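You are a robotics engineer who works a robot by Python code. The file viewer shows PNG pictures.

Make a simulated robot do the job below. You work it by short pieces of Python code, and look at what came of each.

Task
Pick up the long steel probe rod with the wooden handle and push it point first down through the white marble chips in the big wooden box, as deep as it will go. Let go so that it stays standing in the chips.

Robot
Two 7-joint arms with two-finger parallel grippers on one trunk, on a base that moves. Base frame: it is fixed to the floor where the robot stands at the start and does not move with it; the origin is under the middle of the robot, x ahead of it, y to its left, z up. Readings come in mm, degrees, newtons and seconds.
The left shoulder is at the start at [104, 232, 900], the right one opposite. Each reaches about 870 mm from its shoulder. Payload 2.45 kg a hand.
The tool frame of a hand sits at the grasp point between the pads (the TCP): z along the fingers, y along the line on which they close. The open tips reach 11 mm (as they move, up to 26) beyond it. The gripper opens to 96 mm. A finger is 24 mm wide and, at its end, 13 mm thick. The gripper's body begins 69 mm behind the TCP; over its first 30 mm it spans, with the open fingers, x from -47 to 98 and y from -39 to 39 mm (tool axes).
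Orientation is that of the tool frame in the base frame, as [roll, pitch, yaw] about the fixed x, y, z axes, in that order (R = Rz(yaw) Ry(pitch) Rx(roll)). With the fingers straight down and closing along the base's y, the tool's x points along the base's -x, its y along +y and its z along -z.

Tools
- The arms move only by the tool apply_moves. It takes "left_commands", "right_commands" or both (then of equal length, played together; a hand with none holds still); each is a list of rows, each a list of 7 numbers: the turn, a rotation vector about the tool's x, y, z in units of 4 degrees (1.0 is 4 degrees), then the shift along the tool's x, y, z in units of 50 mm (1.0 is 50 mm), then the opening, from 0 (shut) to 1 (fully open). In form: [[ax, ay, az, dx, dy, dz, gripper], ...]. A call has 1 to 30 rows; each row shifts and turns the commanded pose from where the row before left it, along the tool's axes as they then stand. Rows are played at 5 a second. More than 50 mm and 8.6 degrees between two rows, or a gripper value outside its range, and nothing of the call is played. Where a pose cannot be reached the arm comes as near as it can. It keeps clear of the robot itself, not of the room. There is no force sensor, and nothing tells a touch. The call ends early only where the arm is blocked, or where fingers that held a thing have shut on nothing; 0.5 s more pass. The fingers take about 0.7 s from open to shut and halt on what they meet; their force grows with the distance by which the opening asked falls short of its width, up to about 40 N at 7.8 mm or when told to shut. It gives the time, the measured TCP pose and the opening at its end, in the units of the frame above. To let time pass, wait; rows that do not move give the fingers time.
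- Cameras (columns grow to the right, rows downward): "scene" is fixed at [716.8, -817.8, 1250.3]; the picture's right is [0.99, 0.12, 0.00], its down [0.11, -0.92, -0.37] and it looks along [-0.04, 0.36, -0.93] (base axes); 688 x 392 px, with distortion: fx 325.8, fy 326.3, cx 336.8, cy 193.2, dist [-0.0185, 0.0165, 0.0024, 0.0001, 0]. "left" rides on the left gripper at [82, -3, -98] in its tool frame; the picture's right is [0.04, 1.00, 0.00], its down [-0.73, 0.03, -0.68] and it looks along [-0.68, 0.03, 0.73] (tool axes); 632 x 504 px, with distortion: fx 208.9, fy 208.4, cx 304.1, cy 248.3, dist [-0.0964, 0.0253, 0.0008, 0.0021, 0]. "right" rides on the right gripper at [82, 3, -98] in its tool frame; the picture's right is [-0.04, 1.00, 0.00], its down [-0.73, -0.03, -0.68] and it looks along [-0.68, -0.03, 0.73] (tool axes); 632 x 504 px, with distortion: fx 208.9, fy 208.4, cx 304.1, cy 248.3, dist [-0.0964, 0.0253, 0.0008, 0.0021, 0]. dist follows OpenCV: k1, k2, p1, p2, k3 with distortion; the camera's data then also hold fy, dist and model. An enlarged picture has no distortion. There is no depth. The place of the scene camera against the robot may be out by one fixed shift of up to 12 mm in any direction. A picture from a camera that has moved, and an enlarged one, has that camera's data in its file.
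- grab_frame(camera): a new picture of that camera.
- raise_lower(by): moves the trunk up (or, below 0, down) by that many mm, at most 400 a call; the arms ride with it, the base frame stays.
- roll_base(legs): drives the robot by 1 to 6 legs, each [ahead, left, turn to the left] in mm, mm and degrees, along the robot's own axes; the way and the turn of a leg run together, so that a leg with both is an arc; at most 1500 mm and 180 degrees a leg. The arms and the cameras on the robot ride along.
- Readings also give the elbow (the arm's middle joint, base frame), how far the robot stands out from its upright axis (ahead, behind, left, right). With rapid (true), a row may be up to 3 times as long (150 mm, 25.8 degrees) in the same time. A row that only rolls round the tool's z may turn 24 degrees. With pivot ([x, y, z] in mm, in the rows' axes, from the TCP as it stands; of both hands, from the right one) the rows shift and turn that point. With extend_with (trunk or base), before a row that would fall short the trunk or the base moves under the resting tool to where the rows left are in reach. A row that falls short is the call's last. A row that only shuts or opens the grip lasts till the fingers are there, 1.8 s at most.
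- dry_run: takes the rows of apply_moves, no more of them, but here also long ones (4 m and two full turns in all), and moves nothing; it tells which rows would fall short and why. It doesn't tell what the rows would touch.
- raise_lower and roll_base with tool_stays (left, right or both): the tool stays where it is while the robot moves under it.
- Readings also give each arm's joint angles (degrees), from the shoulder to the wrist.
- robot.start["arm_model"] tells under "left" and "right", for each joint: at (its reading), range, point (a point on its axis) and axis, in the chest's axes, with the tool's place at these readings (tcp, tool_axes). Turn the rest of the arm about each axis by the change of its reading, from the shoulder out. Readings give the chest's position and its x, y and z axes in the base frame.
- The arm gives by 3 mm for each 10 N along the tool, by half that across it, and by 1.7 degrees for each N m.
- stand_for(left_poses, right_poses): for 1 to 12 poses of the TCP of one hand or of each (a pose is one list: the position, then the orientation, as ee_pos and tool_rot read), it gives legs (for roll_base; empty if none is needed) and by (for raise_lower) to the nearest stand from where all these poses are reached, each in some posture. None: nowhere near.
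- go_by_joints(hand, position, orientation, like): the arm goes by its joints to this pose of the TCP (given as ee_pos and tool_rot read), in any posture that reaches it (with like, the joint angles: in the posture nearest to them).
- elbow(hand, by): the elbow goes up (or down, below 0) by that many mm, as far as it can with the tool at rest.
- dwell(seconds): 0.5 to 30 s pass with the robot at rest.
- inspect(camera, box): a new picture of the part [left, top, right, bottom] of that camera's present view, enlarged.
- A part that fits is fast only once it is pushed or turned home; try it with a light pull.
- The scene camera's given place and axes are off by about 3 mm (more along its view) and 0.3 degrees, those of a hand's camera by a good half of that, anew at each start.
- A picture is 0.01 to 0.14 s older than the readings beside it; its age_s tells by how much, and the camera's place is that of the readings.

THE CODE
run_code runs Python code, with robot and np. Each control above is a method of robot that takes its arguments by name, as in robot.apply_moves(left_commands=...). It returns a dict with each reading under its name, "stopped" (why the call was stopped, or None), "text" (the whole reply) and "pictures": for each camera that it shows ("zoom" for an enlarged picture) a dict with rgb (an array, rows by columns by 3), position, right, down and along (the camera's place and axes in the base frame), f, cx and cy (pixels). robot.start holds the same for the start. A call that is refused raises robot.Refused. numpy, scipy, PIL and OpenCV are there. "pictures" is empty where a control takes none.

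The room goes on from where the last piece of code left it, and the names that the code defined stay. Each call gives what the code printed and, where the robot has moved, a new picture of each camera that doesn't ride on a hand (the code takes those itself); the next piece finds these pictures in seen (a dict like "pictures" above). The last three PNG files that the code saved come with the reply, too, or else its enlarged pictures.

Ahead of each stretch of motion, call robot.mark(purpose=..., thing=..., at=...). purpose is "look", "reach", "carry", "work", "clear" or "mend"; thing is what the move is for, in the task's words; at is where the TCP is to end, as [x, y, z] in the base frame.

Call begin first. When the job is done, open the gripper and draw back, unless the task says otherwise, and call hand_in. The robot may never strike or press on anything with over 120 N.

Request:
begin()

```text
The code runs in /workdir/runs/start0.
time_s: 0.0
left_ee_pos: [382.3, -7.9, 446.6]
left_tool_rot: [179.9, -0.1, -179.9]
left_grip_width: 96.0
left_joint angles: [29.9, -1.2, -43.0, 107.9, 3.4, -112.7, 44.2]
left_elbow: [162.0, 206.0, 560.6]
right_ee_pos: [357.6, -513.6, 502.7]
right_tool_rot: [179.9, -0.1, 180.0]
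right_grip_width: 96.1
right_joint angles: [12.8, 100.0, -32.4, 112.3, 81.7, -45.8, 23.7]
right_elbow: [137.7, -572.8, 936.0]
trunk travel left (down, up): [-74.0, 492.0]
robot x, y, heading: [1.9, 1.0, 0.2]
stands out: [436.0, 289.0, 296.0, 643.0]
chest position: [89.3, -2.9, 906.4]
chest axes: [[0.9119, 0.0014, -0.4104], [0.0, 1.0, 0.0033], [0.4104, -0.003, 0.9119]]
at 0 s; pictures: scene
```

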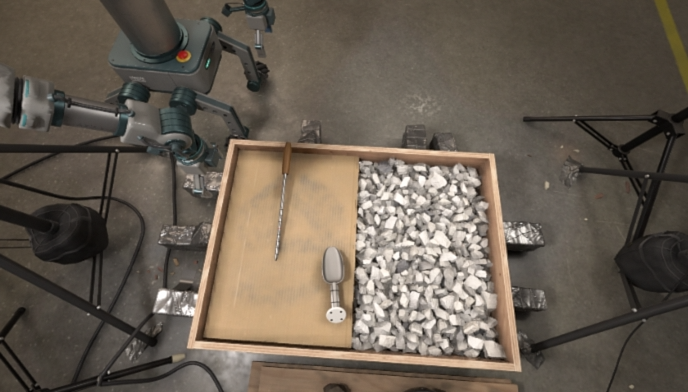

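```python
from PIL import Image
import json
print({k:(v if k not in('pictures',) else None) for k,v in robot.start.items()})
s=robot.start['pictures']['scene']
print({k:v for k,v in s.items() if k!='rgb'})
r=robot.inspect(camera='scene',box=[170,110,540,392]); Image.fromarray(r['pictures']['zoom']['rgb']).save('a.png')
print({k:v for k,v in r['pictures']['zoom'].items() if k!='rgb'})
r=robot.grab_frame(camera='right'); R0=r['pictures']['right']; Image.fromarray(R0['rgb']).save('b.png')
r=robot.grab_frame(camera='left'); L0=r['pictures']['left'];Image.fromarray(L0['rgb']).save('c.png')
print({k:v for k,v in R0.items() if k!='rgb'})
```

```text
{'stopped': None, 'text': 'time_s: 0.0\nleft_ee_pos: [382.3, -7.9, 446.6]\nleft_tool_rot: [179.9, -0.1, -179.9]\nleft_grip_width: 96.0\nleft_joint angles: [29.9, -1.2, -43.0, 107.9, 3.4, -112.7, 44.2]\nleft_elbow: [162.0, 206.0, 560.6]\nright_ee_pos: [357.6, -513.6, 502.7]\nright_tool_rot: [179.9, -0.1, 180.0]\nright_grip_width: 96.1\nright_joint angles: [12.8, 100.0, -32.4, 112.3, 81.7, -45.8, 23.7]\nright_elbow: [137.7, -572.8, 936.0]\ntrunk travel left (down, up): [-74.0, 492.0]\nrobot x, y, heading: [1.9, 1.0, 0.2]\nstands out: [436.0, 289.0, 296.0, 643.0]\nchest position: [89.3, -2.9, 906.4]\nchest axes: [[0.9119, 0.0014, -0.4104], [0.0, 1.0, 0.0033], [0.4104, -0.003, 0.9119]]', 'time_s': 0.0, 'left_ee_pos': [382.3, -7.9, 446.6], 'left_tool_rot': [179.9, -0.1, -179.9], 'left_grip_width': 96.0, 'left_joint angles': [29.9, -1.2, -43.0, 107.9, 3.4, -112.7, 44.2], 'left_elbow': [162.0, 206.0, 560.6], 'right_ee_pos': [357.6, -513.6, 502.7], 'right_tool_rot': [179.9, -0.1, 180.0], 'right_grip_width': 96.1, 'right_joint angles': [12.8, 100.0, -32.4, 112.3, 81.7, -45.8, 23.7], 'right_elbow': [137.7, -572.8, 936.0], 'trunk travel left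 (down, up)': [-74.0, 492.0], 'robot x, y, heading': [1.9, 1.0, 0.2], 'stands out': [436.0, 289.0, 296.0, 643.0], 'chest position': [89.3, -2.9, 906.4], 'chest axes': [[0.9119, 0.0014, -0.4104], [0.0, 1.0, 0.0033], [0.4104, -0.003, 0.9119]], 'pictures': None, 'arm_model': {'left': {'at': [29.85, -1.17, -42.99, 107.88, 3.38, -112.73, 44.24], 'range': [[-66.0, 170.0], [-23.0, 147.0], [-147.0, 147.0], [2.0, 144.0], [-164.0, 164.0], [-115.0, 115.0], [-172.0, 172.0]], 'point': [[15.8, 164.4, -0.6], [15.9, 235.4, -0.8], [67.5, 232.9, -89.9], [207.0, 206.5, -286.0], [272.1, 134.4, -243.8], [367.0, -3.7, -108.5], [389.7, -4.0, -158.6]], 'axis': [[-0.0014, -1.0, 0.003], [0.865, 0.0003, 0.5017], [-0.5016, 0.0237, 0.8648], [-0.5984, -0.7314, -0.327], [-0.4406, 0.6413, -0.6282], [-0.6367, -0.7165, -0.2849], [-0.4134, 0.0054, 0.9105]], 'slides': [False, False, False, False, False, False, False], 'tcp': [452.4, -4.8, -296.6], 'tool_axes': [[-0.9106, -0.0002, -0.4134], [0.002, 1.0, -0.0049], [0.4134, -0.0054, -0.9105]]}, 'right': {'at': [12.76, 100.03, -32.35, 112.28, 81.74, -45.85, 23.74], 'range': [[-66.0, 170.0], [-23.0, 147.0], [-147.0, 147.0], [2.0, 144.0], [-164.0, 164.0], [-115.0, 115.0], [-172.0, 172.0]], 'point': [[15.3, -158.4, 0.3], [15.2, -229.4, 0.5], [11.1, -330.7, 18.3], [30.0, -570.1, 50.0], [129.6, -570.0, 14.2], [320.6, -508.6, -64.2], [343.3, -508.9, -114.3]], 'axis': [[-0.0014, -1.0, 0.003], [-0.9743, 0.0006, -0.2253], [-0.0406, -0.9842, 0.1726], [0.3341, 0.1494, 0.9306], [0.8867, 0.2849, -0.3641], [0.3642, -0.9156, 0.1706], [0.4134, -0.0052, -0.9105]], 'slides': [False, False, False, False, False, False, False], 'tcp': [406.0, -509.7, -252.4], 'tool_axes': [[-0.9105, 0.0004, -0.4134], [0.0025, 1.0, -0.0046], [0.4134, -0.0052, -0.9105]]}}}
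{'position': array([ 716.8, -817.8, 1250.3]), 'right': array([0.9931, 0.1173, 0.    ]), 'down': array([ 0.1092, -0.9243, -0.3656]), 'along': array([-0.0429,  0.3631, -0.9308]), 'f': 325.8, 'cx': 336.8, 'cy': 193.2, 'fy': 326.3, 'dist': array([-0.0185,  0.0165,  0.0024,  0.0001,  0.    ]), 'model': 'radial', 'age_s': 0.073}
{'position': array([ 716.8, -817.8, 1250.3]), 'right': array([0.9931, 0.1173, 0.    ]), 'down': array([ 0.1092, -0.9243, -0.3656]), 'along': array([-0.0429,  0.3631, -0.9308]), 'f': 448.2, 'cx': 318.7, 'cy': 115.4, 'age_s': 0.073}
{'position': array([ 276.9, -509.9,  601.1]), 'right': array([0.0399, 0.9992, 0.0011]), 'down': array([ 0.734 , -0.0301,  0.6785]), 'along': array([ 0.678 , -0.0263, -0.7346]), 'f': 208.9, 'cx': 304.1, 'cy': 248.3, 'fy': 208.4, 'dist': array([-0.0964,  0.0253,  0.0008,  0.0021,  0.    ]), 'model': 'radial', 'age_s': 0.044}
at 0 s; pictures: a.png, b.png, c.png
```

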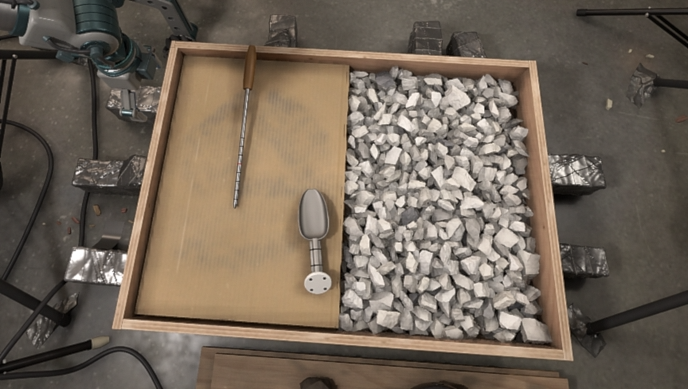

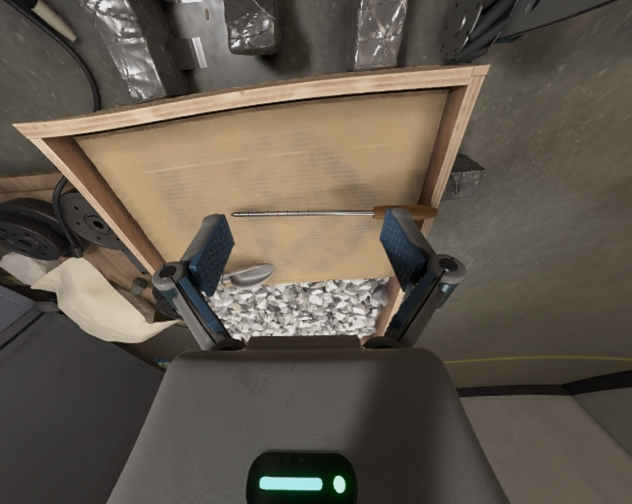

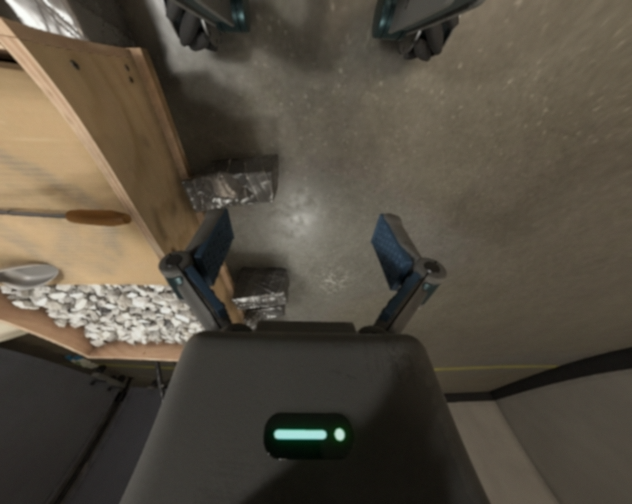

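```python
import cv2
from scipy.spatial.transform import Rotation as Rot
def ray(c,u,v):
    fy=c.get('fy',c['f'])
    K=np.array([[c['f'],0,c['cx']],[0,fy,c['cy']],[0,0,1.]])
    d=np.array(c['dist'],float) if c.get('dist') is not None else np.zeros(5)
    p=cv2.undistortPointsIter(np.array([[[u,v]]],float),K,d,None,None,(cv2.TERM_CRITERIA_COUNT|cv2.TERM_CRITERIA_EPS,100,1e-9))[0,0]
    w=np.array(c['right'])*p[0]+np.array(c['down'])*p[1]+np.array(c['along'])
    return np.array(c['position'],float),w/np.linalg.norm(w)
def proj(c,P):
    P=np.atleast_2d(np.array(P,float))-np.array(c['position'])
    Q=np.stack([P@c['right'],P@c['down'],P@c['along']],1)
    fy=c.get('fy',c['f'])
    K=np.array([[c['f'],0,c['cx']],[0,fy,c['cy']],[0,0,1.]])
    d=np.array(c['dist'],float) if c.get('dist') is not None else np.zeros(5)
    return cv2.projectPoints(Q,np.zeros(3),np.zeros(3),K,d)[0][:,0]
def tri(*obs):
    A=np.zeros((3,3));b=np.zeros(3);rs=[]
    for c,u,v in obs:
        o,d=ray(c,u,v);M=np.eye(3)-np.outer(d,d);A+=M;b+=M@o;rs.append((o,M))
    P=np.linalg.solve(A,b)
    return P.round(1),[round(float(np.linalg.norm(M@(P-o))),1) for o,M in rs]
def onz(c,u,v,z):
    o,d=ray(c,u,v);return (o+d*(z-o[2])/d[2]).round(1)
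def zoom(cam,box,name):
    z=robot.inspect(camera=cam,box=box)['pictures']['zoom'];Image.fromarray(z['rgb']).save(name);return z
S0=robot.start['pictures']['scene']
zs=zoom('scene',[210,130,370,270],'a.png')
zr=zoom('right',[220,140,460,290],'b.png')
zl=zoom('left',[0,150,170,290],'c.png')
for z in (zs,zr,zl):print(z['rgb'].shape)
```

```text
(389, 688, 3)
(504, 632, 3)
(504, 632, 3)
at 0 s; pictures: a.png, b.png, c.png
```

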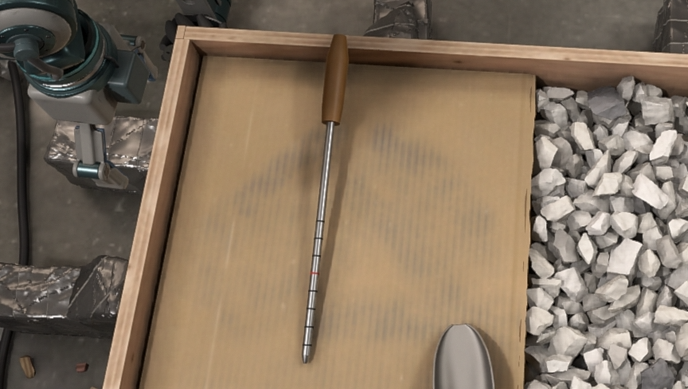

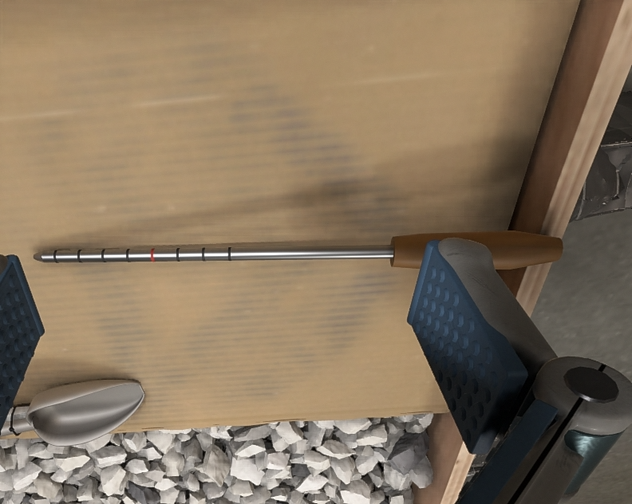

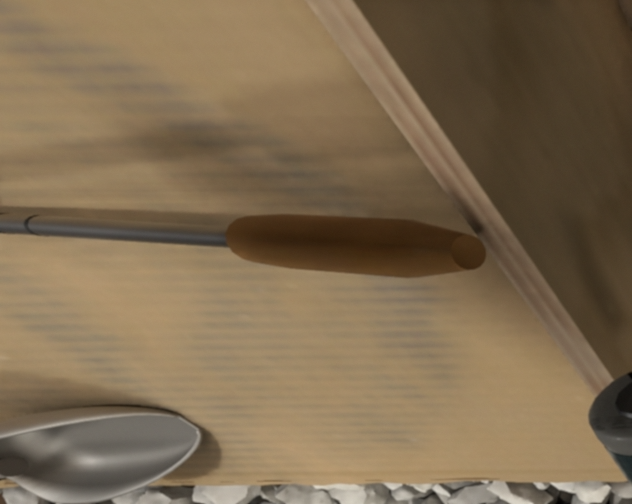

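```python
print('tip',tri((zs,306,363),(zr,33,257)))
print('red',tri((zs,314.5,273),(zr,153,255)))
print('lastmark',tri((zs,320.5,222),(zr,230,254),(zl,30,224)))
print('ferr',tri((zs,331,122),(zr,393,252),(zl,231,237)))
print('end',tri((zs,340,35),(zr,563,249),(zl,468,251)))
print('end sr',tri((zs,340,35),(zr,563,249)), tri((zs,340,35),(zl,468,251)),tri((zr,563,249),(zl,468,251)))
print('corner near-left',tri((S0,230,139),(R0,489,66)))
print('corner near-right',tri((S0,187,347),(R0,13,124)))
print('scoop tip',tri((zs,459,324),(zr,144,391),(zl,195,425)))
z1=zoom('scene',[265,135,315,185],'a.png')
z2=zoom('scene',[345,145,525,375],'b.png')
z3=zoom('scene',[250,205,305,270],'c.png')
```

```text
tip (array([ 509.6, -669.3,  240.7]), [2.3, 2.3])
red (array([ 503.5, -569.2,  252.5]), [1.5, 1.5])
lastmark (array([ 498.3, -510.3,  262.1]), [3.7, 0.9, 3.8])
ferr (array([ 490.4, -392.4,  280.3]), [5.7, 1.6, 5.3])
end (array([ 485.1, -279.3,  290.8]), [3.7, 2.2, 3.3])
end sr (array([ 487.4, -275.4,  286.3]), [1.6, 1.6]) (array([ 486. , -280.9,  289.9]), [3.1, 3.1]) (array([ 481.8, -279.1,  293.3]), [0.9, 0.9])
corner near-left (array([ 279.4, -277.6,  268.9]), [0.0, 0.0])
corner near-right (array([ 317.2, -931. ,  274.9]), [2.3, 2.3])
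scoop tip (array([ 673.8, -603.5,  239.2]), [0.5, 2.3, 2.4])
at 0 s; pictures: a.png, b.png, c.png
```

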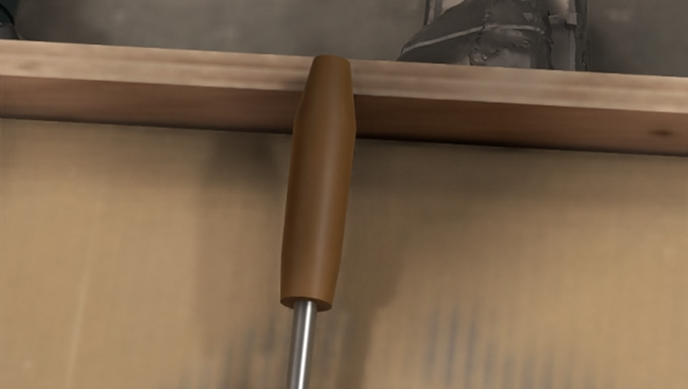

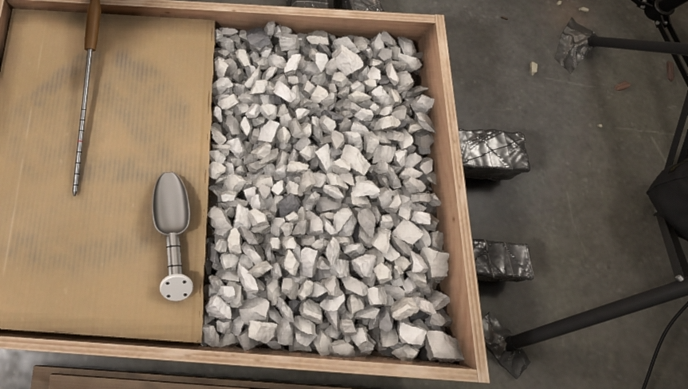

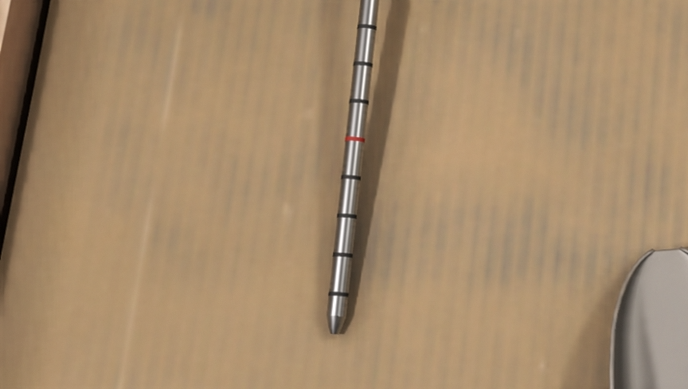

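```python
za=zoom('scene',[100,0,460,205],'a.png')
zb=zoom('left',[0,0,330,260],'b.png')
zc=zoom('right',[200,250,410,360],'c.png')
for n,(u,v) in dict(nl=(230,139),nr=(187,347),fl=(495,153),fr=(521,371)).items(): print(n,onz(S0,u,v,272))
for n,(u,v) in dict(c1=(358,157),c2=(352,347)).items(): print(n,onz(S0,u,v,232))
print('wheelR',onz(L0,195,35,30),'wheelL',onz(L0,428,45,30))
```

```text
nl [ 280.7 -279.2  272. ]
nr [ 318.4 -930.3  272. ]
fl [1189.4 -226.4  272. ]
fr [1218.4 -881.8  272. ]
c1 [ 727.8 -276.3  232. ]
c2 [ 767.5 -879.7  232. ]
wheelR [ 255.1 -212.    30. ] wheelL [252.2 216.   30. ]
at 0 s; pictures: a.png, b.png, c.png
```

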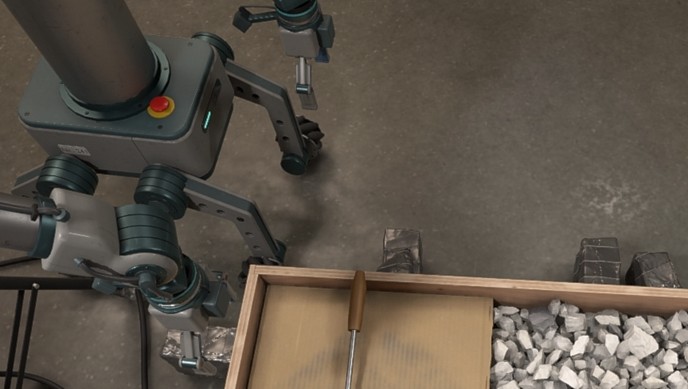

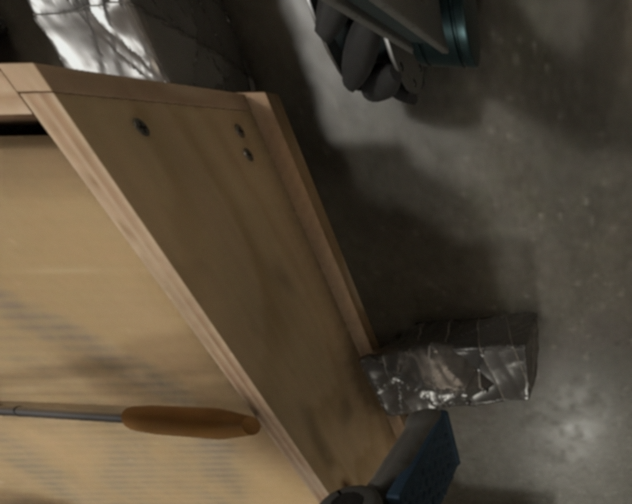

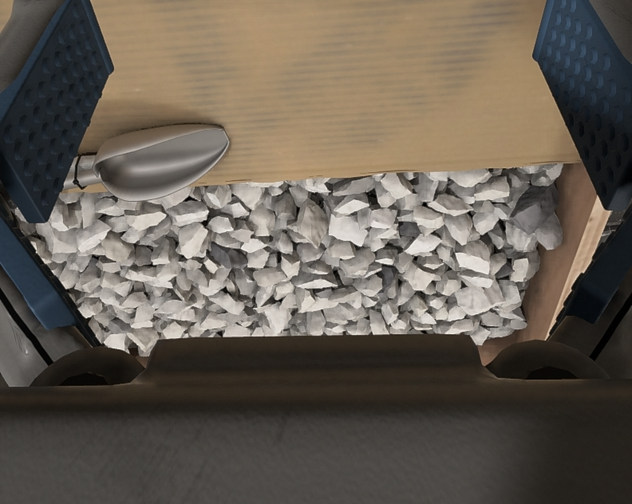

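```python
print('block top corners', tri((za,386,229),(zb,529,345)), tri((za,419,230),(zb,528,399)))
print('block foot near',onz(zb,538,313,0),onz(zb,420,322,0))
print('box foot',onz(zb,278,95,0),onz(zb,375,345,0),'plate top', onz(zb,268,92,20),onz(zb,245,93,20),onz(zb,245,93,40))
print('rim corner', tri((za,250,265),(zb,37,64),(R0,489,66)))
print('wheel', [onz(zb,*p) for p in [(375,101,50),(375,101,75),(340,85,50),(310,10,60),(422,95,50)]])
print('left wheel hub',tri((za,293,163),(L0,385,18)))
print('dark stone',tri((z2,289,205),(zc,313,222)))
print('cardboard corner',tri((za,493,298),(zc,578,161)))
zd=zoom('scene',[350,160,450,217],'a.png')
ze=zoom('scene',[350,200,450,257],'b.png')
zf=zoom('left',[0,270,210,370],'c.png')
```

```text
block top corners (array([482.5, -68.9, 108.6]), [1.9, 1.9]) (array([554.1, -71.7, 117.6]), [4.9, 4.9])
block foot near [478.9 -68.9   0. ] [ 498.2 -240.6    0. ]
box foot [ 274.6 -326.8    0. ] [ 535.1 -317.6    0. ] plate top [ 273.9 -324.1   20. ] [ 275.5 -347.2   20. ] [ 276.4 -334.4   40. ]
rim corner (array([ 280.9, -281.5,  273.6]), [1.3, 0.6, 1.6])
wheel [array([ 277.3, -208.6,   50. ]), array([ 278.4, -198.7,   75. ]), array([ 268.2, -237.4,   50. ]), array([ 226.9, -240.2,   60. ]), array([ 271.6, -163.3,   50. ])]
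left wheel hub (array([228.1, 114.9,  70.4]), [0.7, 0.7])
dark stone (array([ 925.4, -579.1,  149. ]), [42.8, 42.8])
cardboard corner (array([ 731.1, -275.8,  232.9]), [0.2, 0.2])
at 0 s; pictures: a.png, b.png, c.png
```

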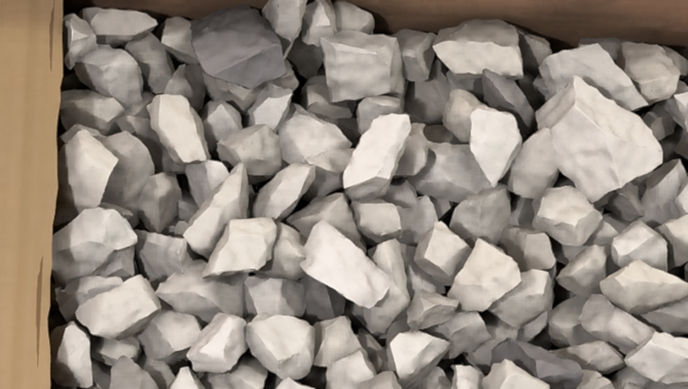

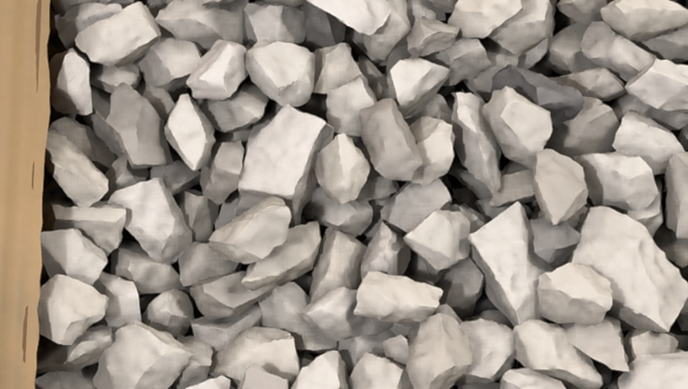

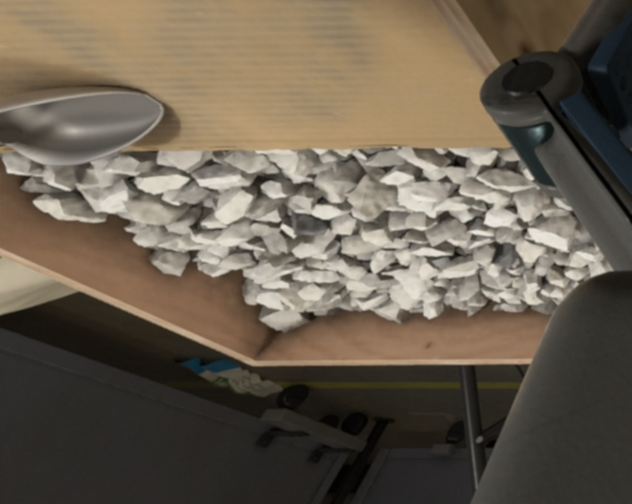

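```python
def ortho(c,x0,x1,y0,y1,z,res=1.0):
    xs=np.arange(x0,x1,res);ys=np.arange(y1,y0,-res)
    X,Y=np.meshgrid(xs,ys);P=np.stack([X.ravel(),Y.ravel(),np.full(X.size,z)],1)
    Pp=P-np.array(c['position']);Q=np.stack([Pp@c['right'],Pp@c['down'],Pp@c['along']],1)
    if c.get('dist') is None:
        uv=np.stack([Q[:,0]/Q[:,2]*c['f']+c['cx'],Q[:,1]/Q[:,2]*c['f']+c['cy']],1)
    else: uv=proj(c,P)
    return cv2.remap(c['rgb'],uv[:,0].reshape(X.shape).astype('f4'),uv[:,1].reshape(X.shape).astype('f4'),cv2.INTER_LINEAR)
zg=robot.inspect(camera='scene',box=[345,150,500,290])['pictures']['zoom']
zh=robot.inspect(camera='right',box=[270,270,400,345])['pictures']['zoom']
for z in range(150,250,8):
    a=ortho(zg,800,1000,-600,-320,z,2).mean(2);b=ortho(zh,800,1000,-600,-320,z,2).mean(2)
    print(z,round(np.corrcoef(a.ravel(),b.ravel())[0,1],3))
def ony(c,u,v,y):
    o,d=ray(c,u,v);return (o+d*(y-o[1])/d[1]).round(1)
for p in [(278,95),(268,92),(245,93),(240,130),(248,154),(141,126)]: print(p,ony(zb,*p,-280))
zi=zoom('left',[90,20,210,200],'a.png')
zj=zoom('right',[60,0,430,130],'b.png')
Image.fromarray(np.hstack([ortho(zg,720,1020,-620,-260,205,.6),ortho(zh,720,1020,-620,-260,205,.6)])).save('c.png')
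```

```text
150 0.006
158 -0.021
166 -0.039
174 0.033
182 0.083
190 0.068
198 0.035
206 0.066
214 0.152
222 0.267
230 0.236
238 0.154
246 0.116
(278, 95) [ 278.4 -280.    81. ]
(268, 92) [ 277.5 -280.    94.1]
(245, 93) [ 280.3 -280.   125.2]
(240, 130) [ 302.  -280.   149.6]
(248, 154) [ 316.  -280.   152.4]
(141, 126) [ 302.1 -280.   236.7]
at 0 s; pictures: a.png, b.png, c.png
```

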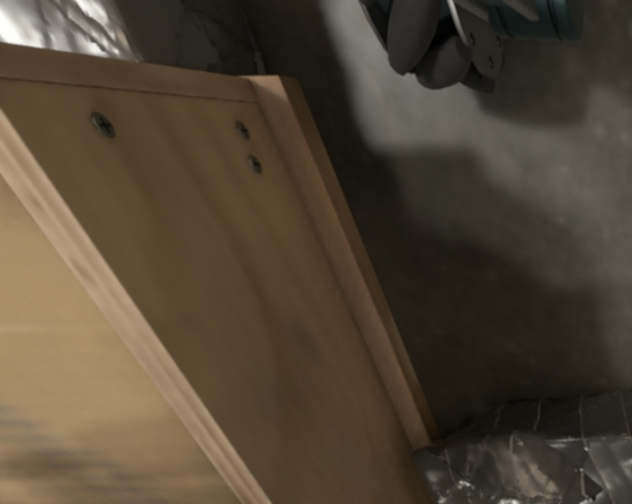

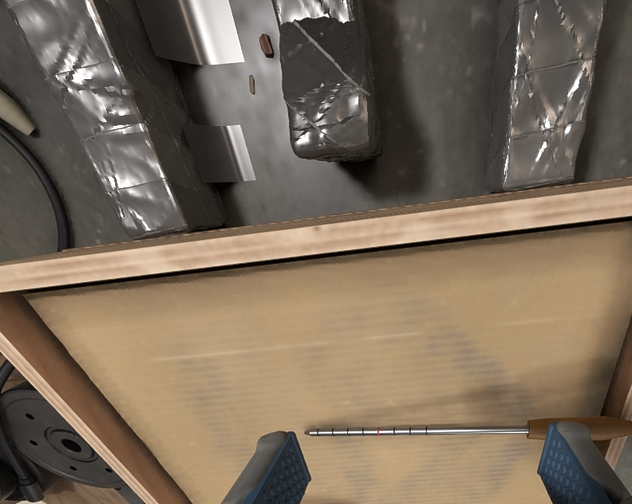

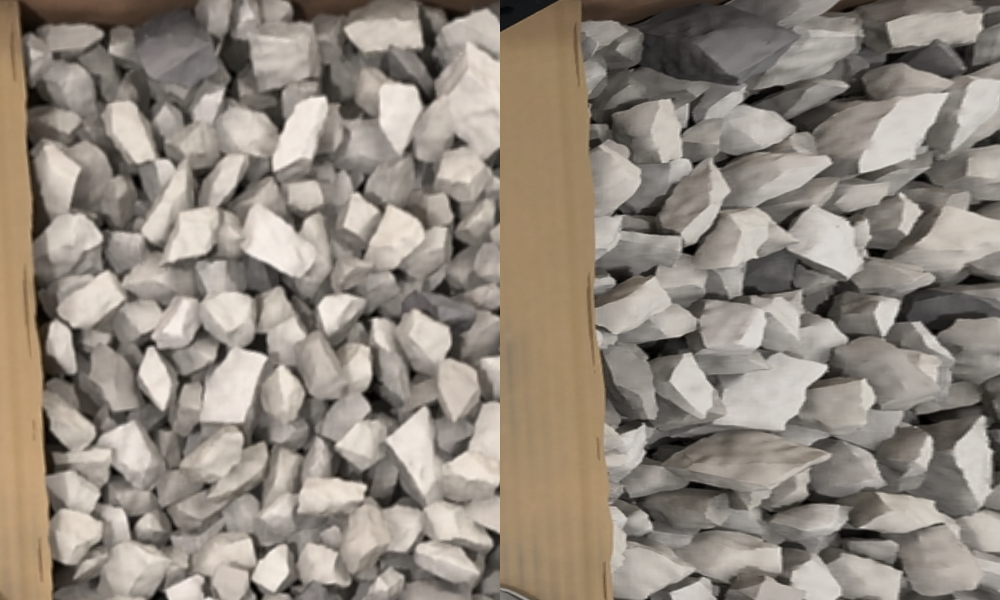

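```python
from scipy.spatial.transform import Slerp
from scipy.interpolate import CubicSpline
def unit(v): v=np.array(v,float);return v/np.linalg.norm(v)
def pose(r,h='right'): return np.array(r[h+'_ee_pos'],float),Rot.from_euler('xyz',r[h+'_tool_rot'],degrees=True)
def rows_from(p,R,poses,g):
    out=[]
    for i,(q,Q) in enumerate(poses):
        rv=(R.inv()*Q).as_rotvec(degrees=True)/4; d=R.inv().apply(q-p)/50
        out.append([*map(float,rv),*map(float,d),float(g[i] if hasattr(g,'__len__') else g)]);p,R=q,Q
    return out
def lim(rows):
    a=np.array(rows);return round(np.linalg.norm(a[:,:3],axis=1).max()*4,2),round(np.linalg.norm(a[:,3:6],axis=1).max()*50,1),len(rows)
def ease(n,k=0.25):
    t=(np.arange(n)+.5)/n; v=np.minimum(1,np.minimum(t,1-t)/k); return np.cumsum(v)/v.sum()
def bez(P,s):
    P=[np.array(p,float) for p in P]
    while len(P)>1:P=[(1-s)*a+s*b for a,b in zip(P,P[1:])]
    return P[0]
tip=np.array([508,-669,239.]);end=np.array([484,-279,291.])
def grasp_pose(tip,end,th=22,back=58):
    d=unit(tip-end);y=unit(np.cross(d,[0,0,1]));up=np.cross(y,d)
    t=np.radians(th);z=np.cos(t)*d-np.sin(t)*up;x=np.cross(y,z)
    return end+back*d,Rot.from_matrix(np.stack([x,y,z],1))
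pg,Rg=grasp_pose(tip,end);print(pg,Rg.as_matrix().round(2),Rg.as_euler('xyz',degrees=True))
p0,Ro0=pose(robot.start)
ppre=pg-Rg.apply([0,0,45])+np.array([0,0,45])
n=18;sl=Slerp([0,1],Rot.concatenate([Ro0,Rg]))
path1=[(bez([p0,[440,-340,490],ppre],s),sl(min(s,1))) for s in ease(n,.2)]
rows1=rows_from(p0,Ro0,path1,1.0);print(lim(rows1),ppre)
r=robot.dry_run(right_commands=rows1+rows_from(ppre,Rg,[(pg,Rg)],1.0));print(r['text'])
def ins_R(az,th=22):
    t=np.radians(th);z=np.array([np.sin(t),0,-np.cos(t)]);y=np.array([0,1.,0]);x=np.cross(y,z)
    return Rot.from_euler('z',az,degrees=True)*Rot.from_matrix(np.stack([x,y,z],1))
for az in(-20,-45):
  e=list(ins_R(az).as_euler('xyz',degrees=True))
  print(az,robot.stand_for(right_poses=[[850,-440,600]+e,[850,-440,430]+e])['text'])
```

```text
[ 487.53135742 -336.38455815  283.34872558] [[ 0.03 -1.    0.05]
 [-0.49 -0.06 -0.87]
 [ 0.87  0.   -0.49]] [180.         -60.4195294  -86.47854662]
(np.float64(7.44), np.float64(24.0), 18) [ 485.1276064  -297.32360402  350.56277166]
every row is in reach
-20 legs: [[450.0, 0.0, 0.0]]
by: 0.0
-45 legs: [[450.0, 0.0, 0.0]]
by: 0.0
at 0 s; pictures: scene
```

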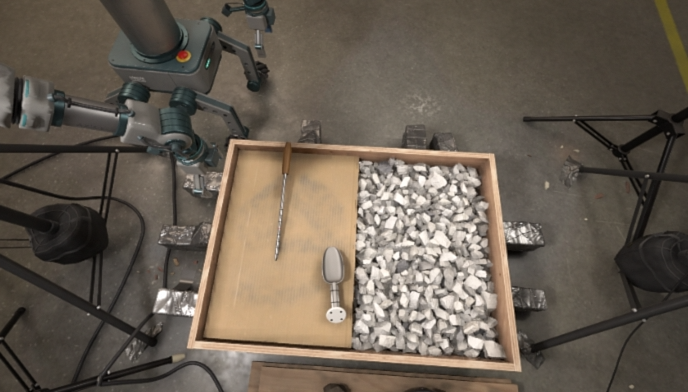

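```python
AM=robot.start['arm_model']['right']
def fk(q,chest):
    cp,ca=chest
    Rr=np.eye(3);t=np.zeros(3);pts=[];axs=[]
    for i in range(7):
        a=unit(AM['axis'][i]);p=np.array(AM['point'][i])
        pts.append(cp+ca.T@(Rr@p+t));axs.append(ca.T@Rr@a)
        Ri=Rot.from_rotvec(a*np.radians(q[i]-AM['at'][i])).as_matrix()
        t=Rr@(p-Ri@p)+t;Rr=Rr@Ri
    T=np.array(AM['tool_axes']).T
    return cp+ca.T@(Rr@np.array(AM['tcp'])+t),Rot.from_matrix(ca.T@Rr@T),np.array(pts),np.array(axs)
def chest(r):return np.array(r['chest position'],float),np.array(r['chest axes'],float)
q0=np.array(robot.start['right_joint angles']);ch0=chest(robot.start)
f=fk(q0,ch0);print(f[0],f[1].as_euler('xyz',degrees=True))
rng=np.array(AM['range'])
def jac(q,ch):
    p,R,pts,axs=fk(q,ch);return p,R,np.vstack([np.cross(axs,(p-pts)/1000).T,axs.T])
def ik(q,ch,pt,Rt):
    q=np.array(q,float)
    for it in range(60):
        p,R,J=jac(q,ch);e=np.r_[(pt-p)/1000,(Rt*R.inv()).as_rotvec()]
        if np.linalg.norm(e)<1e-5:break
        dq=J.T@np.linalg.solve(J@J.T+1e-4*np.eye(6),e);q=np.clip(q+np.clip(np.degrees(dq),-8,8),rng[:,0],rng[:,1])
    return q,np.linalg.norm(e[:3])*1000
q=q0
for p,R in path1+[(pg,Rg)]: q,e=ik(q,ch0,p,R)
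qg=q;print('grasp',q.round(0),e,fk(q,ch0)[2].round(0))
for base in [(160,35),(170,40)]:
 for tgt in [(800,-400),(820,-430),(850,-440)]:
  for th in (22,30):
   ch=(ch0[0]+[base[0],base[1],0],ch0[1]);o=[]
   for z in(600,520,440):
     q,e=ik(q0,ch,np.array([*tgt,z]),ins_R(-25,th));o.append((round(q[3]),round(e)))
   P=[(np.array([tgt[0]-base[0],tgt[1]-base[1],z]),ins_R(-25,th)) for z in(600,520,480,440,420)]
   print(base,tgt,th,o,q.round(0),robot.dry_run(right_commands=rows_from(p0,Ro0,P,1.))['text'])
```

```text
[ 355.98270726 -511.01257112  507.76071726] [-179.92594433    0.23469525 -179.95381019]
grasp [ 61.  13. -92.  41.  17. -91. -32.] 0.0010657934482741175 [[ 103. -161.  900.]
 [ 103. -232.  900.]
 [ 164. -255.  820.]
 [ 307. -278.  626.]
 [ 368. -258.  541.]
 [ 477. -157.  385.]
 [ 479. -205.  358.]]
(160, 35) (800, -400) 22 [(91, 0), (84, 0), (74, 0)] [ 55.  43. -37.  74.  37. -67.  42.] every row is in reach
(160, 35) (800, -400) 30 [(96, 0), (90, 0), (79, 0)] [ 53.  46. -41.  79.  30. -60.  52.] every row is in reach
(160, 35) (820, -430) 22 [(82, 0), (76, 0), (65, 0)] [ 58.  41. -34.  65.  38. -64.  35.] every row is in reach
(160, 35) (820, -430) 30 [(89, 0), (82, 0), (71, 0)] [ 55.  44. -39.  71.  33. -57.  44.] every row is in reach
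(160, 35) (850, -440) 22 [(73, 0), (65, 0), (53, 0)] [ 64.  36. -33.  53.  37. -62.  28.] every row is in reach
(160, 35) (850, -440) 30 [(80, 0), (73, 0), (60, 0)] [ 60.  40. -38.  60.  33. -55.  38.] every row is in reach
(170, 40) (800, -400) 22 [(92, 0), (86, 0), (76, 0)] [ 53.  45. -37.  76.  37. -66.  43.] every row is in reach
(170, 40) (800, -400) 30 [(98, 0), (91, 0), (81, 0)] [ 51.  48. -40.  81.  30. -60.  52.] every row is in reach
(170, 40) (820, -430) 22 [(84, 0), (78, 0), (67, 0)] [ 57.  42. -34.  67.  38. -64.  35.] every row is in reach
(170, 40) (820, -430) 30 [(91, 0), (84, 0), (73, 0)] [ 53.  46. -38.  73.  33. -57.  44.] every row is in reach
(170, 40) (850, -440) 22 [(75, 0), (68, 0), (56, 0)] [ 62.  38. -33.  56.  38. -63.  29.] every row is in reach
(170, 40) (850, -440) 30 [(82, 0), (75, 0), (63, 0)] [ 59.  41. -37.  63.  34. -55.  38.] every row is in reach
at 0 s; pictures: scene
```

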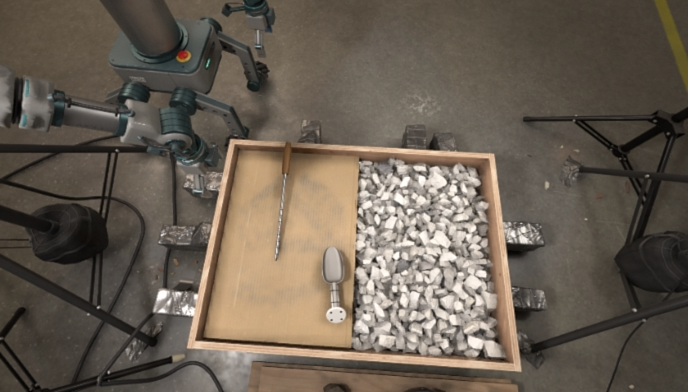

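```python
b=np.array([140,30,0.])
ppre=pg-Rg.apply([0,0,15])+np.array([0,0,55])
path1=[(bez([p0,np.array([490,-355,480])-b,ppre-b],s),sl(min(s,1))) for s in ease(16,.15)]
P=path1+[(pg-b,Rg)]
Ri=ins_R(-35);sl2=Slerp([0,1],Rot.concatenate([Rg,Ri]))
P+=[(bez([pg,[490,-360,600],[830,-430,610]],s)-b,sl2(s)) for s in np.linspace(0,1,9)[1:]]
P+=[(np.array([830,-430,z])-b,Ri) for z in(520,450,420)]
print(robot.dry_run(right_commands=rows_from(p0,Ro0,P,1.))['text'])
q=q0
for p,R in P:
    q,e=ik(q,ch0,p,R);print(q.round(0),round(e),fk(q,ch0)[2][5].round(0))
```

```text
every row is in reach
[ 12.  97. -30. 112.  80. -49.  23.] 0 [ 360. -507.  709.]
[ 12.  93. -26. 113.  74. -57.  23.] 0 [ 367. -487.  706.]
[ 13.  85. -22. 115.  66. -71.  21.] 0 [ 376. -456.  699.]
[ 19.  77. -25. 117.  59. -83.  17.] 0 [ 383. -424.  689.]
[ 24.  71. -29. 117.  52. -93.  14.] 0 [ 388. -393.  677.]
[  28.   66.  -34.  117.   46. -100.   10.] 0 [ 392. -362.  662.]
[  32.   61.  -39.  117.   40. -105.    6.] 0 [ 393. -333.  645.]
[  35.   58.  -45.  115.   34. -110.    2.] 0 [ 393. -305.  626.]
[  37.   54.  -51.  113.   29. -113.   -3.] 0 [ 390. -279.  604.]
[  40.   51.  -57.  111.   24. -115.   -6.] 0 [ 385. -255.  581.]
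[  45.   49.  -67.  107.   23. -115.   -8.] 2 [ 378. -233.  556.]
[  50.   46.  -77.  104.   21. -115.   -9.] 2 [ 369. -214.  530.]
[  53.   43.  -85.   99.   20. -115.  -11.] 1 [ 359. -197.  502.]
[  54.   39.  -90.   94.   17. -115.  -15.] 0 [ 347. -183.  473.]
[  54.   37.  -93.   91.   15. -115.  -18.] 0 [ 339. -176.  454.]
[  54.   36.  -94.   90.   14. -114.  -18.] 0 [ 336. -174.  448.]
[  51.   30.  -95.   73.   13. -104.  -18.] 0 [ 337. -187.  385.]
[  52.   42.  -85.   94.   17. -112.   -8.] 0 [ 360. -205.  478.]
[  53.   49.  -75.  107.   24. -115.    3.] 0 [ 388. -230.  562.]
[  54.   55.  -65.  114.   33. -115.   13.] 0 [ 418. -259.  636.]
[  56.   59.  -56.  115.   40. -112.   21.] 0 [ 451. -292.  698.]
[  59.   59.  -48.  111.   45. -108.   29.] 0 [ 487. -326.  746.]
[  62.   57.  -42.  103.   47. -104.   35.] 0 [ 527. -359.  780.]
[ 67.  52. -37.  91.  44. -97.  41.] 0 [ 573. -389.  799.]
[ 73.  44. -34.  74.  39. -88.  46.] 0 [ 627. -416.  802.]
[ 67.  40. -36.  66.  36. -76.  45.] 0 [ 627. -416.  712.]
[ 66.  36. -37.  56.  34. -67.  44.] 0 [ 627. -416.  642.]
[ 66.  33. -38.  50.  33. -62.  42.] 0 [ 627. -416.  612.]
at 0 s; pictures: scene
```

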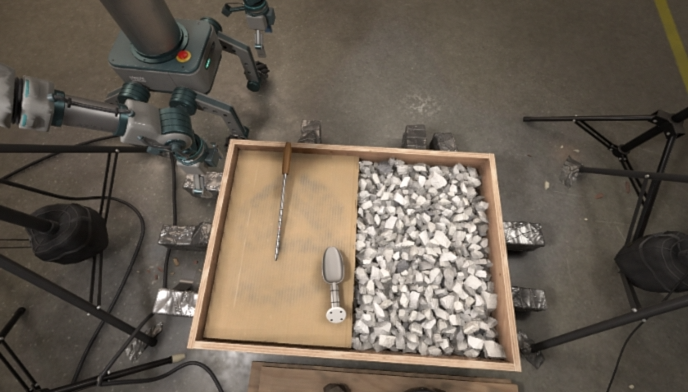

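```python
zk=zoom('scene',[40,70,280,210],'a.png')
im=ortho(S0,-400,650,-600,100,20,1.2).copy()
def px(x,y):return int((x+400)/1.2),int((100-y)/1.2)
for cx in(-215,215):
    cv2.rectangle(im,px(cx-68,-170),px(cx+68,-245),(255,0,0),1);cv2.rectangle(im,px(cx-68+130,-140),px(cx+68+130,-215),(0,255,0),1)
Image.fromarray(im).save('b.png')
zm=zoom('right',[380,0,632,120],'c.png')
```

```text
at 0 s; pictures: a.png, b.png, c.png
```

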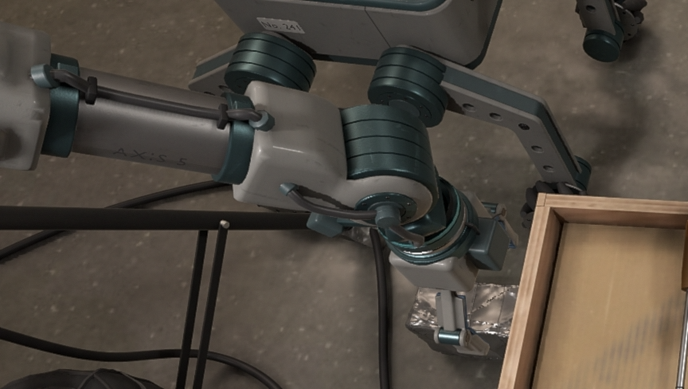

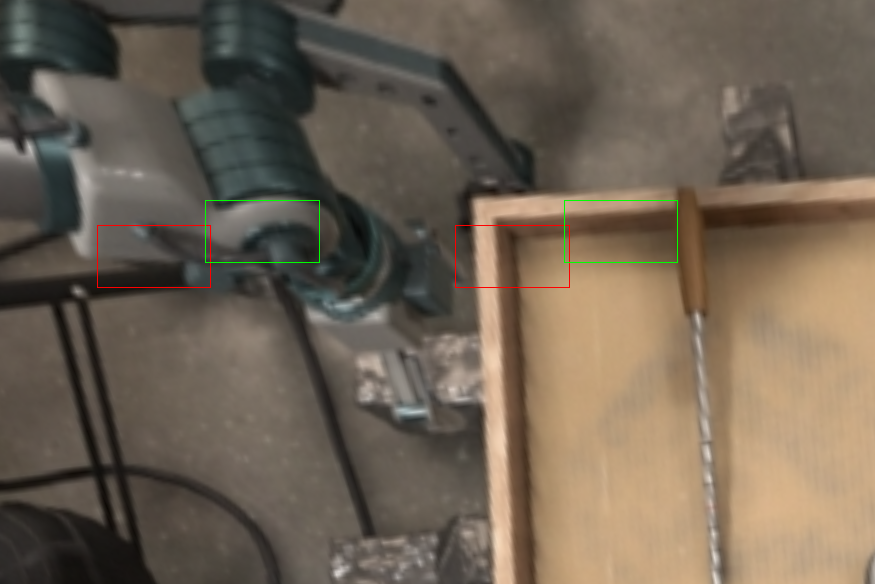

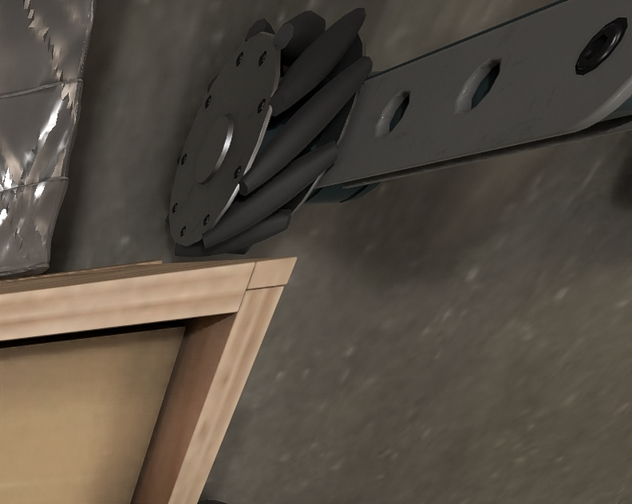

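```python
ppre=pg-Rg.apply([0,0,15])+np.array([0,0,50])
path1=[(bez([p0,np.array([470,-345,480]),ppre],s),sl(min(s,1))) for s in ease(16,.17)]
rows1=rows_from(p0,Ro0,path1,1.0);print(lim(rows1))
t=robot.dry_run(right_commands=rows1+rows_from(ppre,Rg,[(pg,Rg)],1.0))['text'];print(t)
if t.startswith('every row'):
    robot.mark(purpose='reach',thing='wooden handle of the probe rod',at=[float(v) for v in pg.round()])
    r=robot.apply_moves(right_commands=rows1);print(r['text'],ppre)
    cmd=(ppre,Rg)
    R1=robot.grab_frame(camera='right')['pictures']['right'];Image.fromarray(R1['rgb']).save('a.png')
    zk=zoom('scene',[60,70,280,200],'b.png')
```

```text
(np.float64(8.07), np.float64(26.9), 16)
every row is in reach
time_s: 4.4
left_ee_pos: [382.2, -8.1, 446.7]
left_tool_rot: [179.9, -0.1, -179.9]
left_grip_width: 96.0
left_joint angles: [29.9, -1.4, -43.2, 107.8, 3.2, -112.9, 44.4]
left_elbow: [162.5, 203.7, 561.7]
right_ee_pos: [486.7, -323.1, 341.8]
right_tool_rot: [-179.5, -60.4, -87.0]
right_grip_width: 96.1
right_joint angles: [60.4, 22.2, -84.4, 64.8, 11.1, -106.9, -34.4]
right_elbow: [295.5, -335.8, 636.5]
right joints allow a turn about the tool's z of: [240.0, -160.0]
trunk travel left (down, up): [-74.0, 492.0]
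robot x, y, heading: [1.9, 1.0, 0.2]
stands out: [554.0, 289.0, 298.0, 408.0]
chest position: [90.5, -1.9, 906.0]
chest axes: [[0.9116, 0.0005, -0.4111], [0.0, 1.0, 0.0013], [0.4111, -0.0012, 0.9116]] [ 486.73010708 -323.36424011  340.75340761]
at 4 s; pictures: scene, a.png, b.png
```

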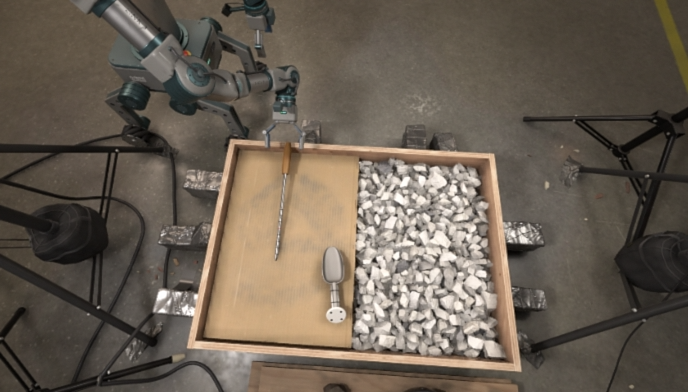

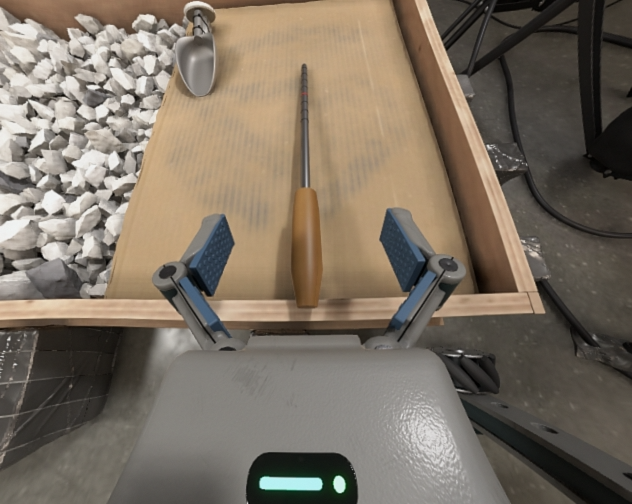

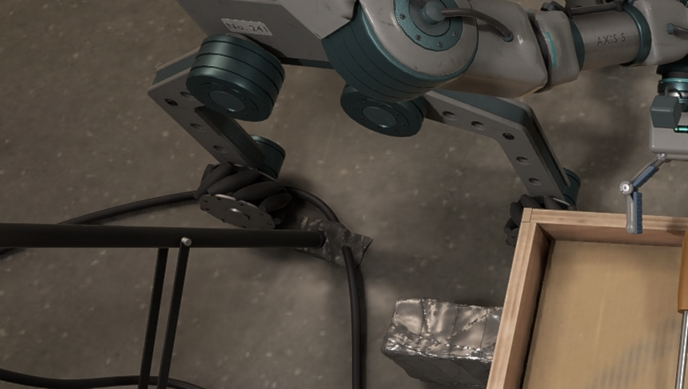

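```python
zn=zoom('right',[250,170,370,320],'a.png')
zo=zoom('right',[260,50,350,140],'b.png')
zp=zoom('scene',[115,120,190,165],'c.png')
print(proj(zn,[end,[490.4,-392.4,280.3]]),proj(zo,[tip]))
print('tape',tri((zk,373,240),(R1,576,358)),onz(zk,373,240,0),onz(zk,325,238,15),onz(zk,232,211,62))
```

```text
[[309.15616978 485.5110636 ]
 [301.90838769  94.20041105]] [[304.71311541 126.16738732]]
tape (array([ -41.3, -212.2,   12.6]), [3.3, 3.3]) [ -46.5 -209.3    0. ] [-107.5 -221.6   15. ] [-220.1 -217.7   62. ]
at 4 s; pictures: a.png, b.png, c.png
```

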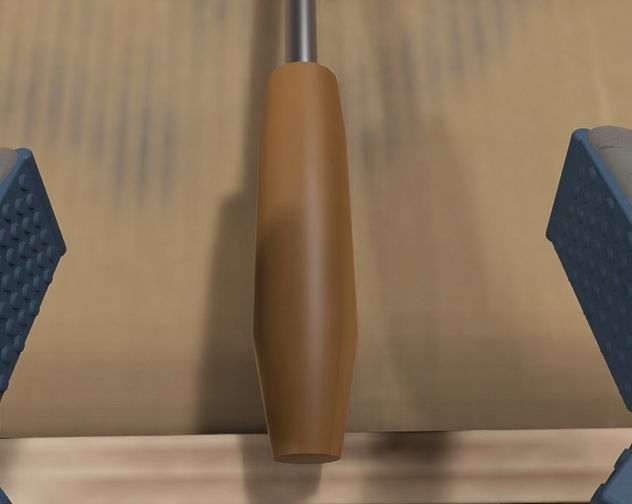

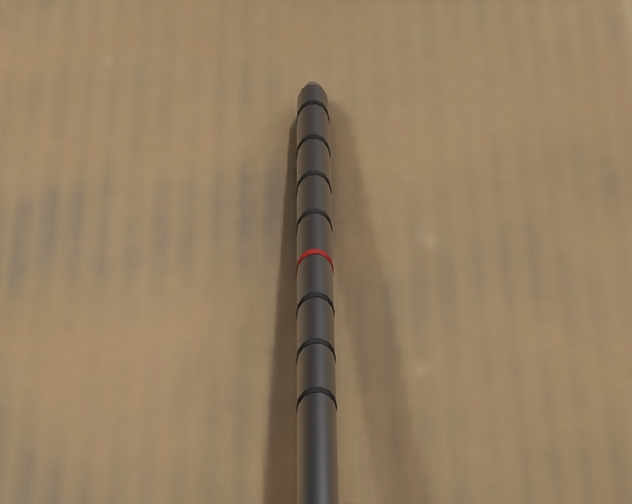

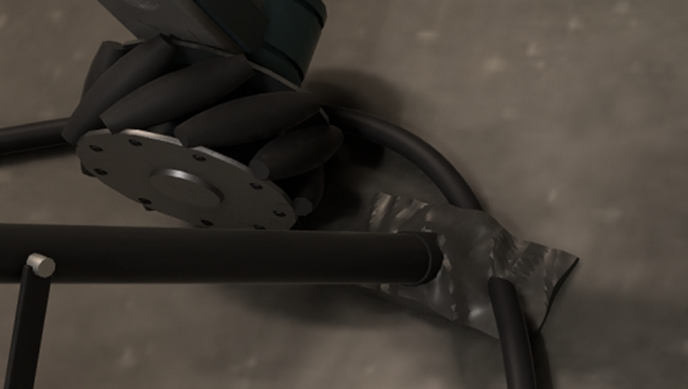

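```python
print('tip',tri((zo,313,84),(zr,33,257)),tri((zo,313,84),(zr,33,257),(zs,306,363)))
print('red',tri((zo,315,264),(zr,153,255)),tri((zo,315,264),(zr,153,255),(zs,314.5,273)))
print('last',tri((zo,317,408),(zr,230,254)))
print('ferr',tri((zn,303,77),(zr,393,252)),tri((zn,303,77),(zr,393,252),(z1,306,302)))
print('end',tri((zn,307,458),(zr,562,249)),tri((zn,307,458),(zr,562,249),(z1,332,59)),tri((zn,307,458),(zr,562,249),(zl,468,251)))
print('rim corner',tri((R1,545,314),(R0,489,66)))
print(zn['f'],zo['f'],R1['position'])
```

```text
tip (array([ 503.7, -667.7,  250.2]), [1.4, 1.4]) (array([ 507.4, -669.4,  247.1]), [3.7, 2.7, 4.9])
red (array([ 498.3, -569.5,  262.5]), [1.8, 1.8]) (array([ 501.5, -570.3,  259.8]), [3.3, 3.0, 4.2])
last (array([ 495.4, -510.1,  268.6]), [1.5, 1.5])
ferr (array([ 488.3, -393.8,  285.1]), [2.1, 2.1]) (array([ 491.6, -393.3,  282.1]), [3.7, 3.6, 4.6])
end (array([ 482.6, -283.5,  296.7]), [2.5, 2.5]) (array([ 485.7, -281.8,  292.5]), [3.6, 3.7, 3.7]) (array([ 483.3, -282. ,  292.3]), [3.5, 2.8, 1.9])
rim corner (array([ 279. , -284.7,  280.1]), [0.7, 0.7])
686.5 1007.8 [ 480.3 -279.7  464. ]
at 4 s; pictures: none, as the robot has not moved
```

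```python
tip=np.array([505,-668,246.]);end=np.array([484.3,-282,293.5])
pg,Rg=grasp_pose(tip,end,22,59);print(pg)
p,R=cmd;sl=Slerp([0,1],Rot.concatenate([R,Rg]))
P=[(p+(pg-p)*s,sl(min(s,1))) for s in ease(5,.35)]
rows=rows_from(p,R,P,[.95,.85,.75,.65,.6])+[[0,0,0,0,0,0,0.]]
r=robot.apply_moves(right_commands=rows);print(r['text']);cmd=(pg,Rg)
R2=robot.grab_frame(camera='right')['pictures']['right'];Image.fromarray(R2['rgb']).save('a.png')
zl2=zoom('left',[0,130,230,310],'b.png')
rG=r
```

```text
[ 487.43586341 -340.47552059  286.30417817]
time_s: 6.9
left_ee_pos: [382.3, -8.2, 446.7]
left_tool_rot: [179.9, -0.1, -179.9]
left_grip_width: 96.0
left_joint angles: [29.9, -1.4, -43.2, 107.8, 3.2, -112.9, 44.4]
left_elbow: [162.5, 203.7, 561.7]
right_ee_pos: [487.8, -339.9, 288.5]
right_tool_rot: [-179.5, -60.8, -87.4]
right_grip_width: 29.2
right_joint angles: [58.3, 15.2, -84.7, 45.7, 9.5, -94.8, -34.1]
right_elbow: [296.3, -294.0, 621.7]
right joints allow a turn about the tool's z of: [220.0, -150.0]
trunk travel left (down, up): [-74.0, 492.0]
robot x, y, heading: [1.9, 1.0, 0.2]
stands out: [533.0, 289.0, 298.0, 370.0]
chest position: [90.6, -2.0, 905.9]
chest axes: [[0.9115, 0.0005, -0.4113], [0.0, 1.0, 0.0013], [0.4113, -0.0012, 0.9115]]
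at 7 s; pictures: scene, a.png, b.png
```

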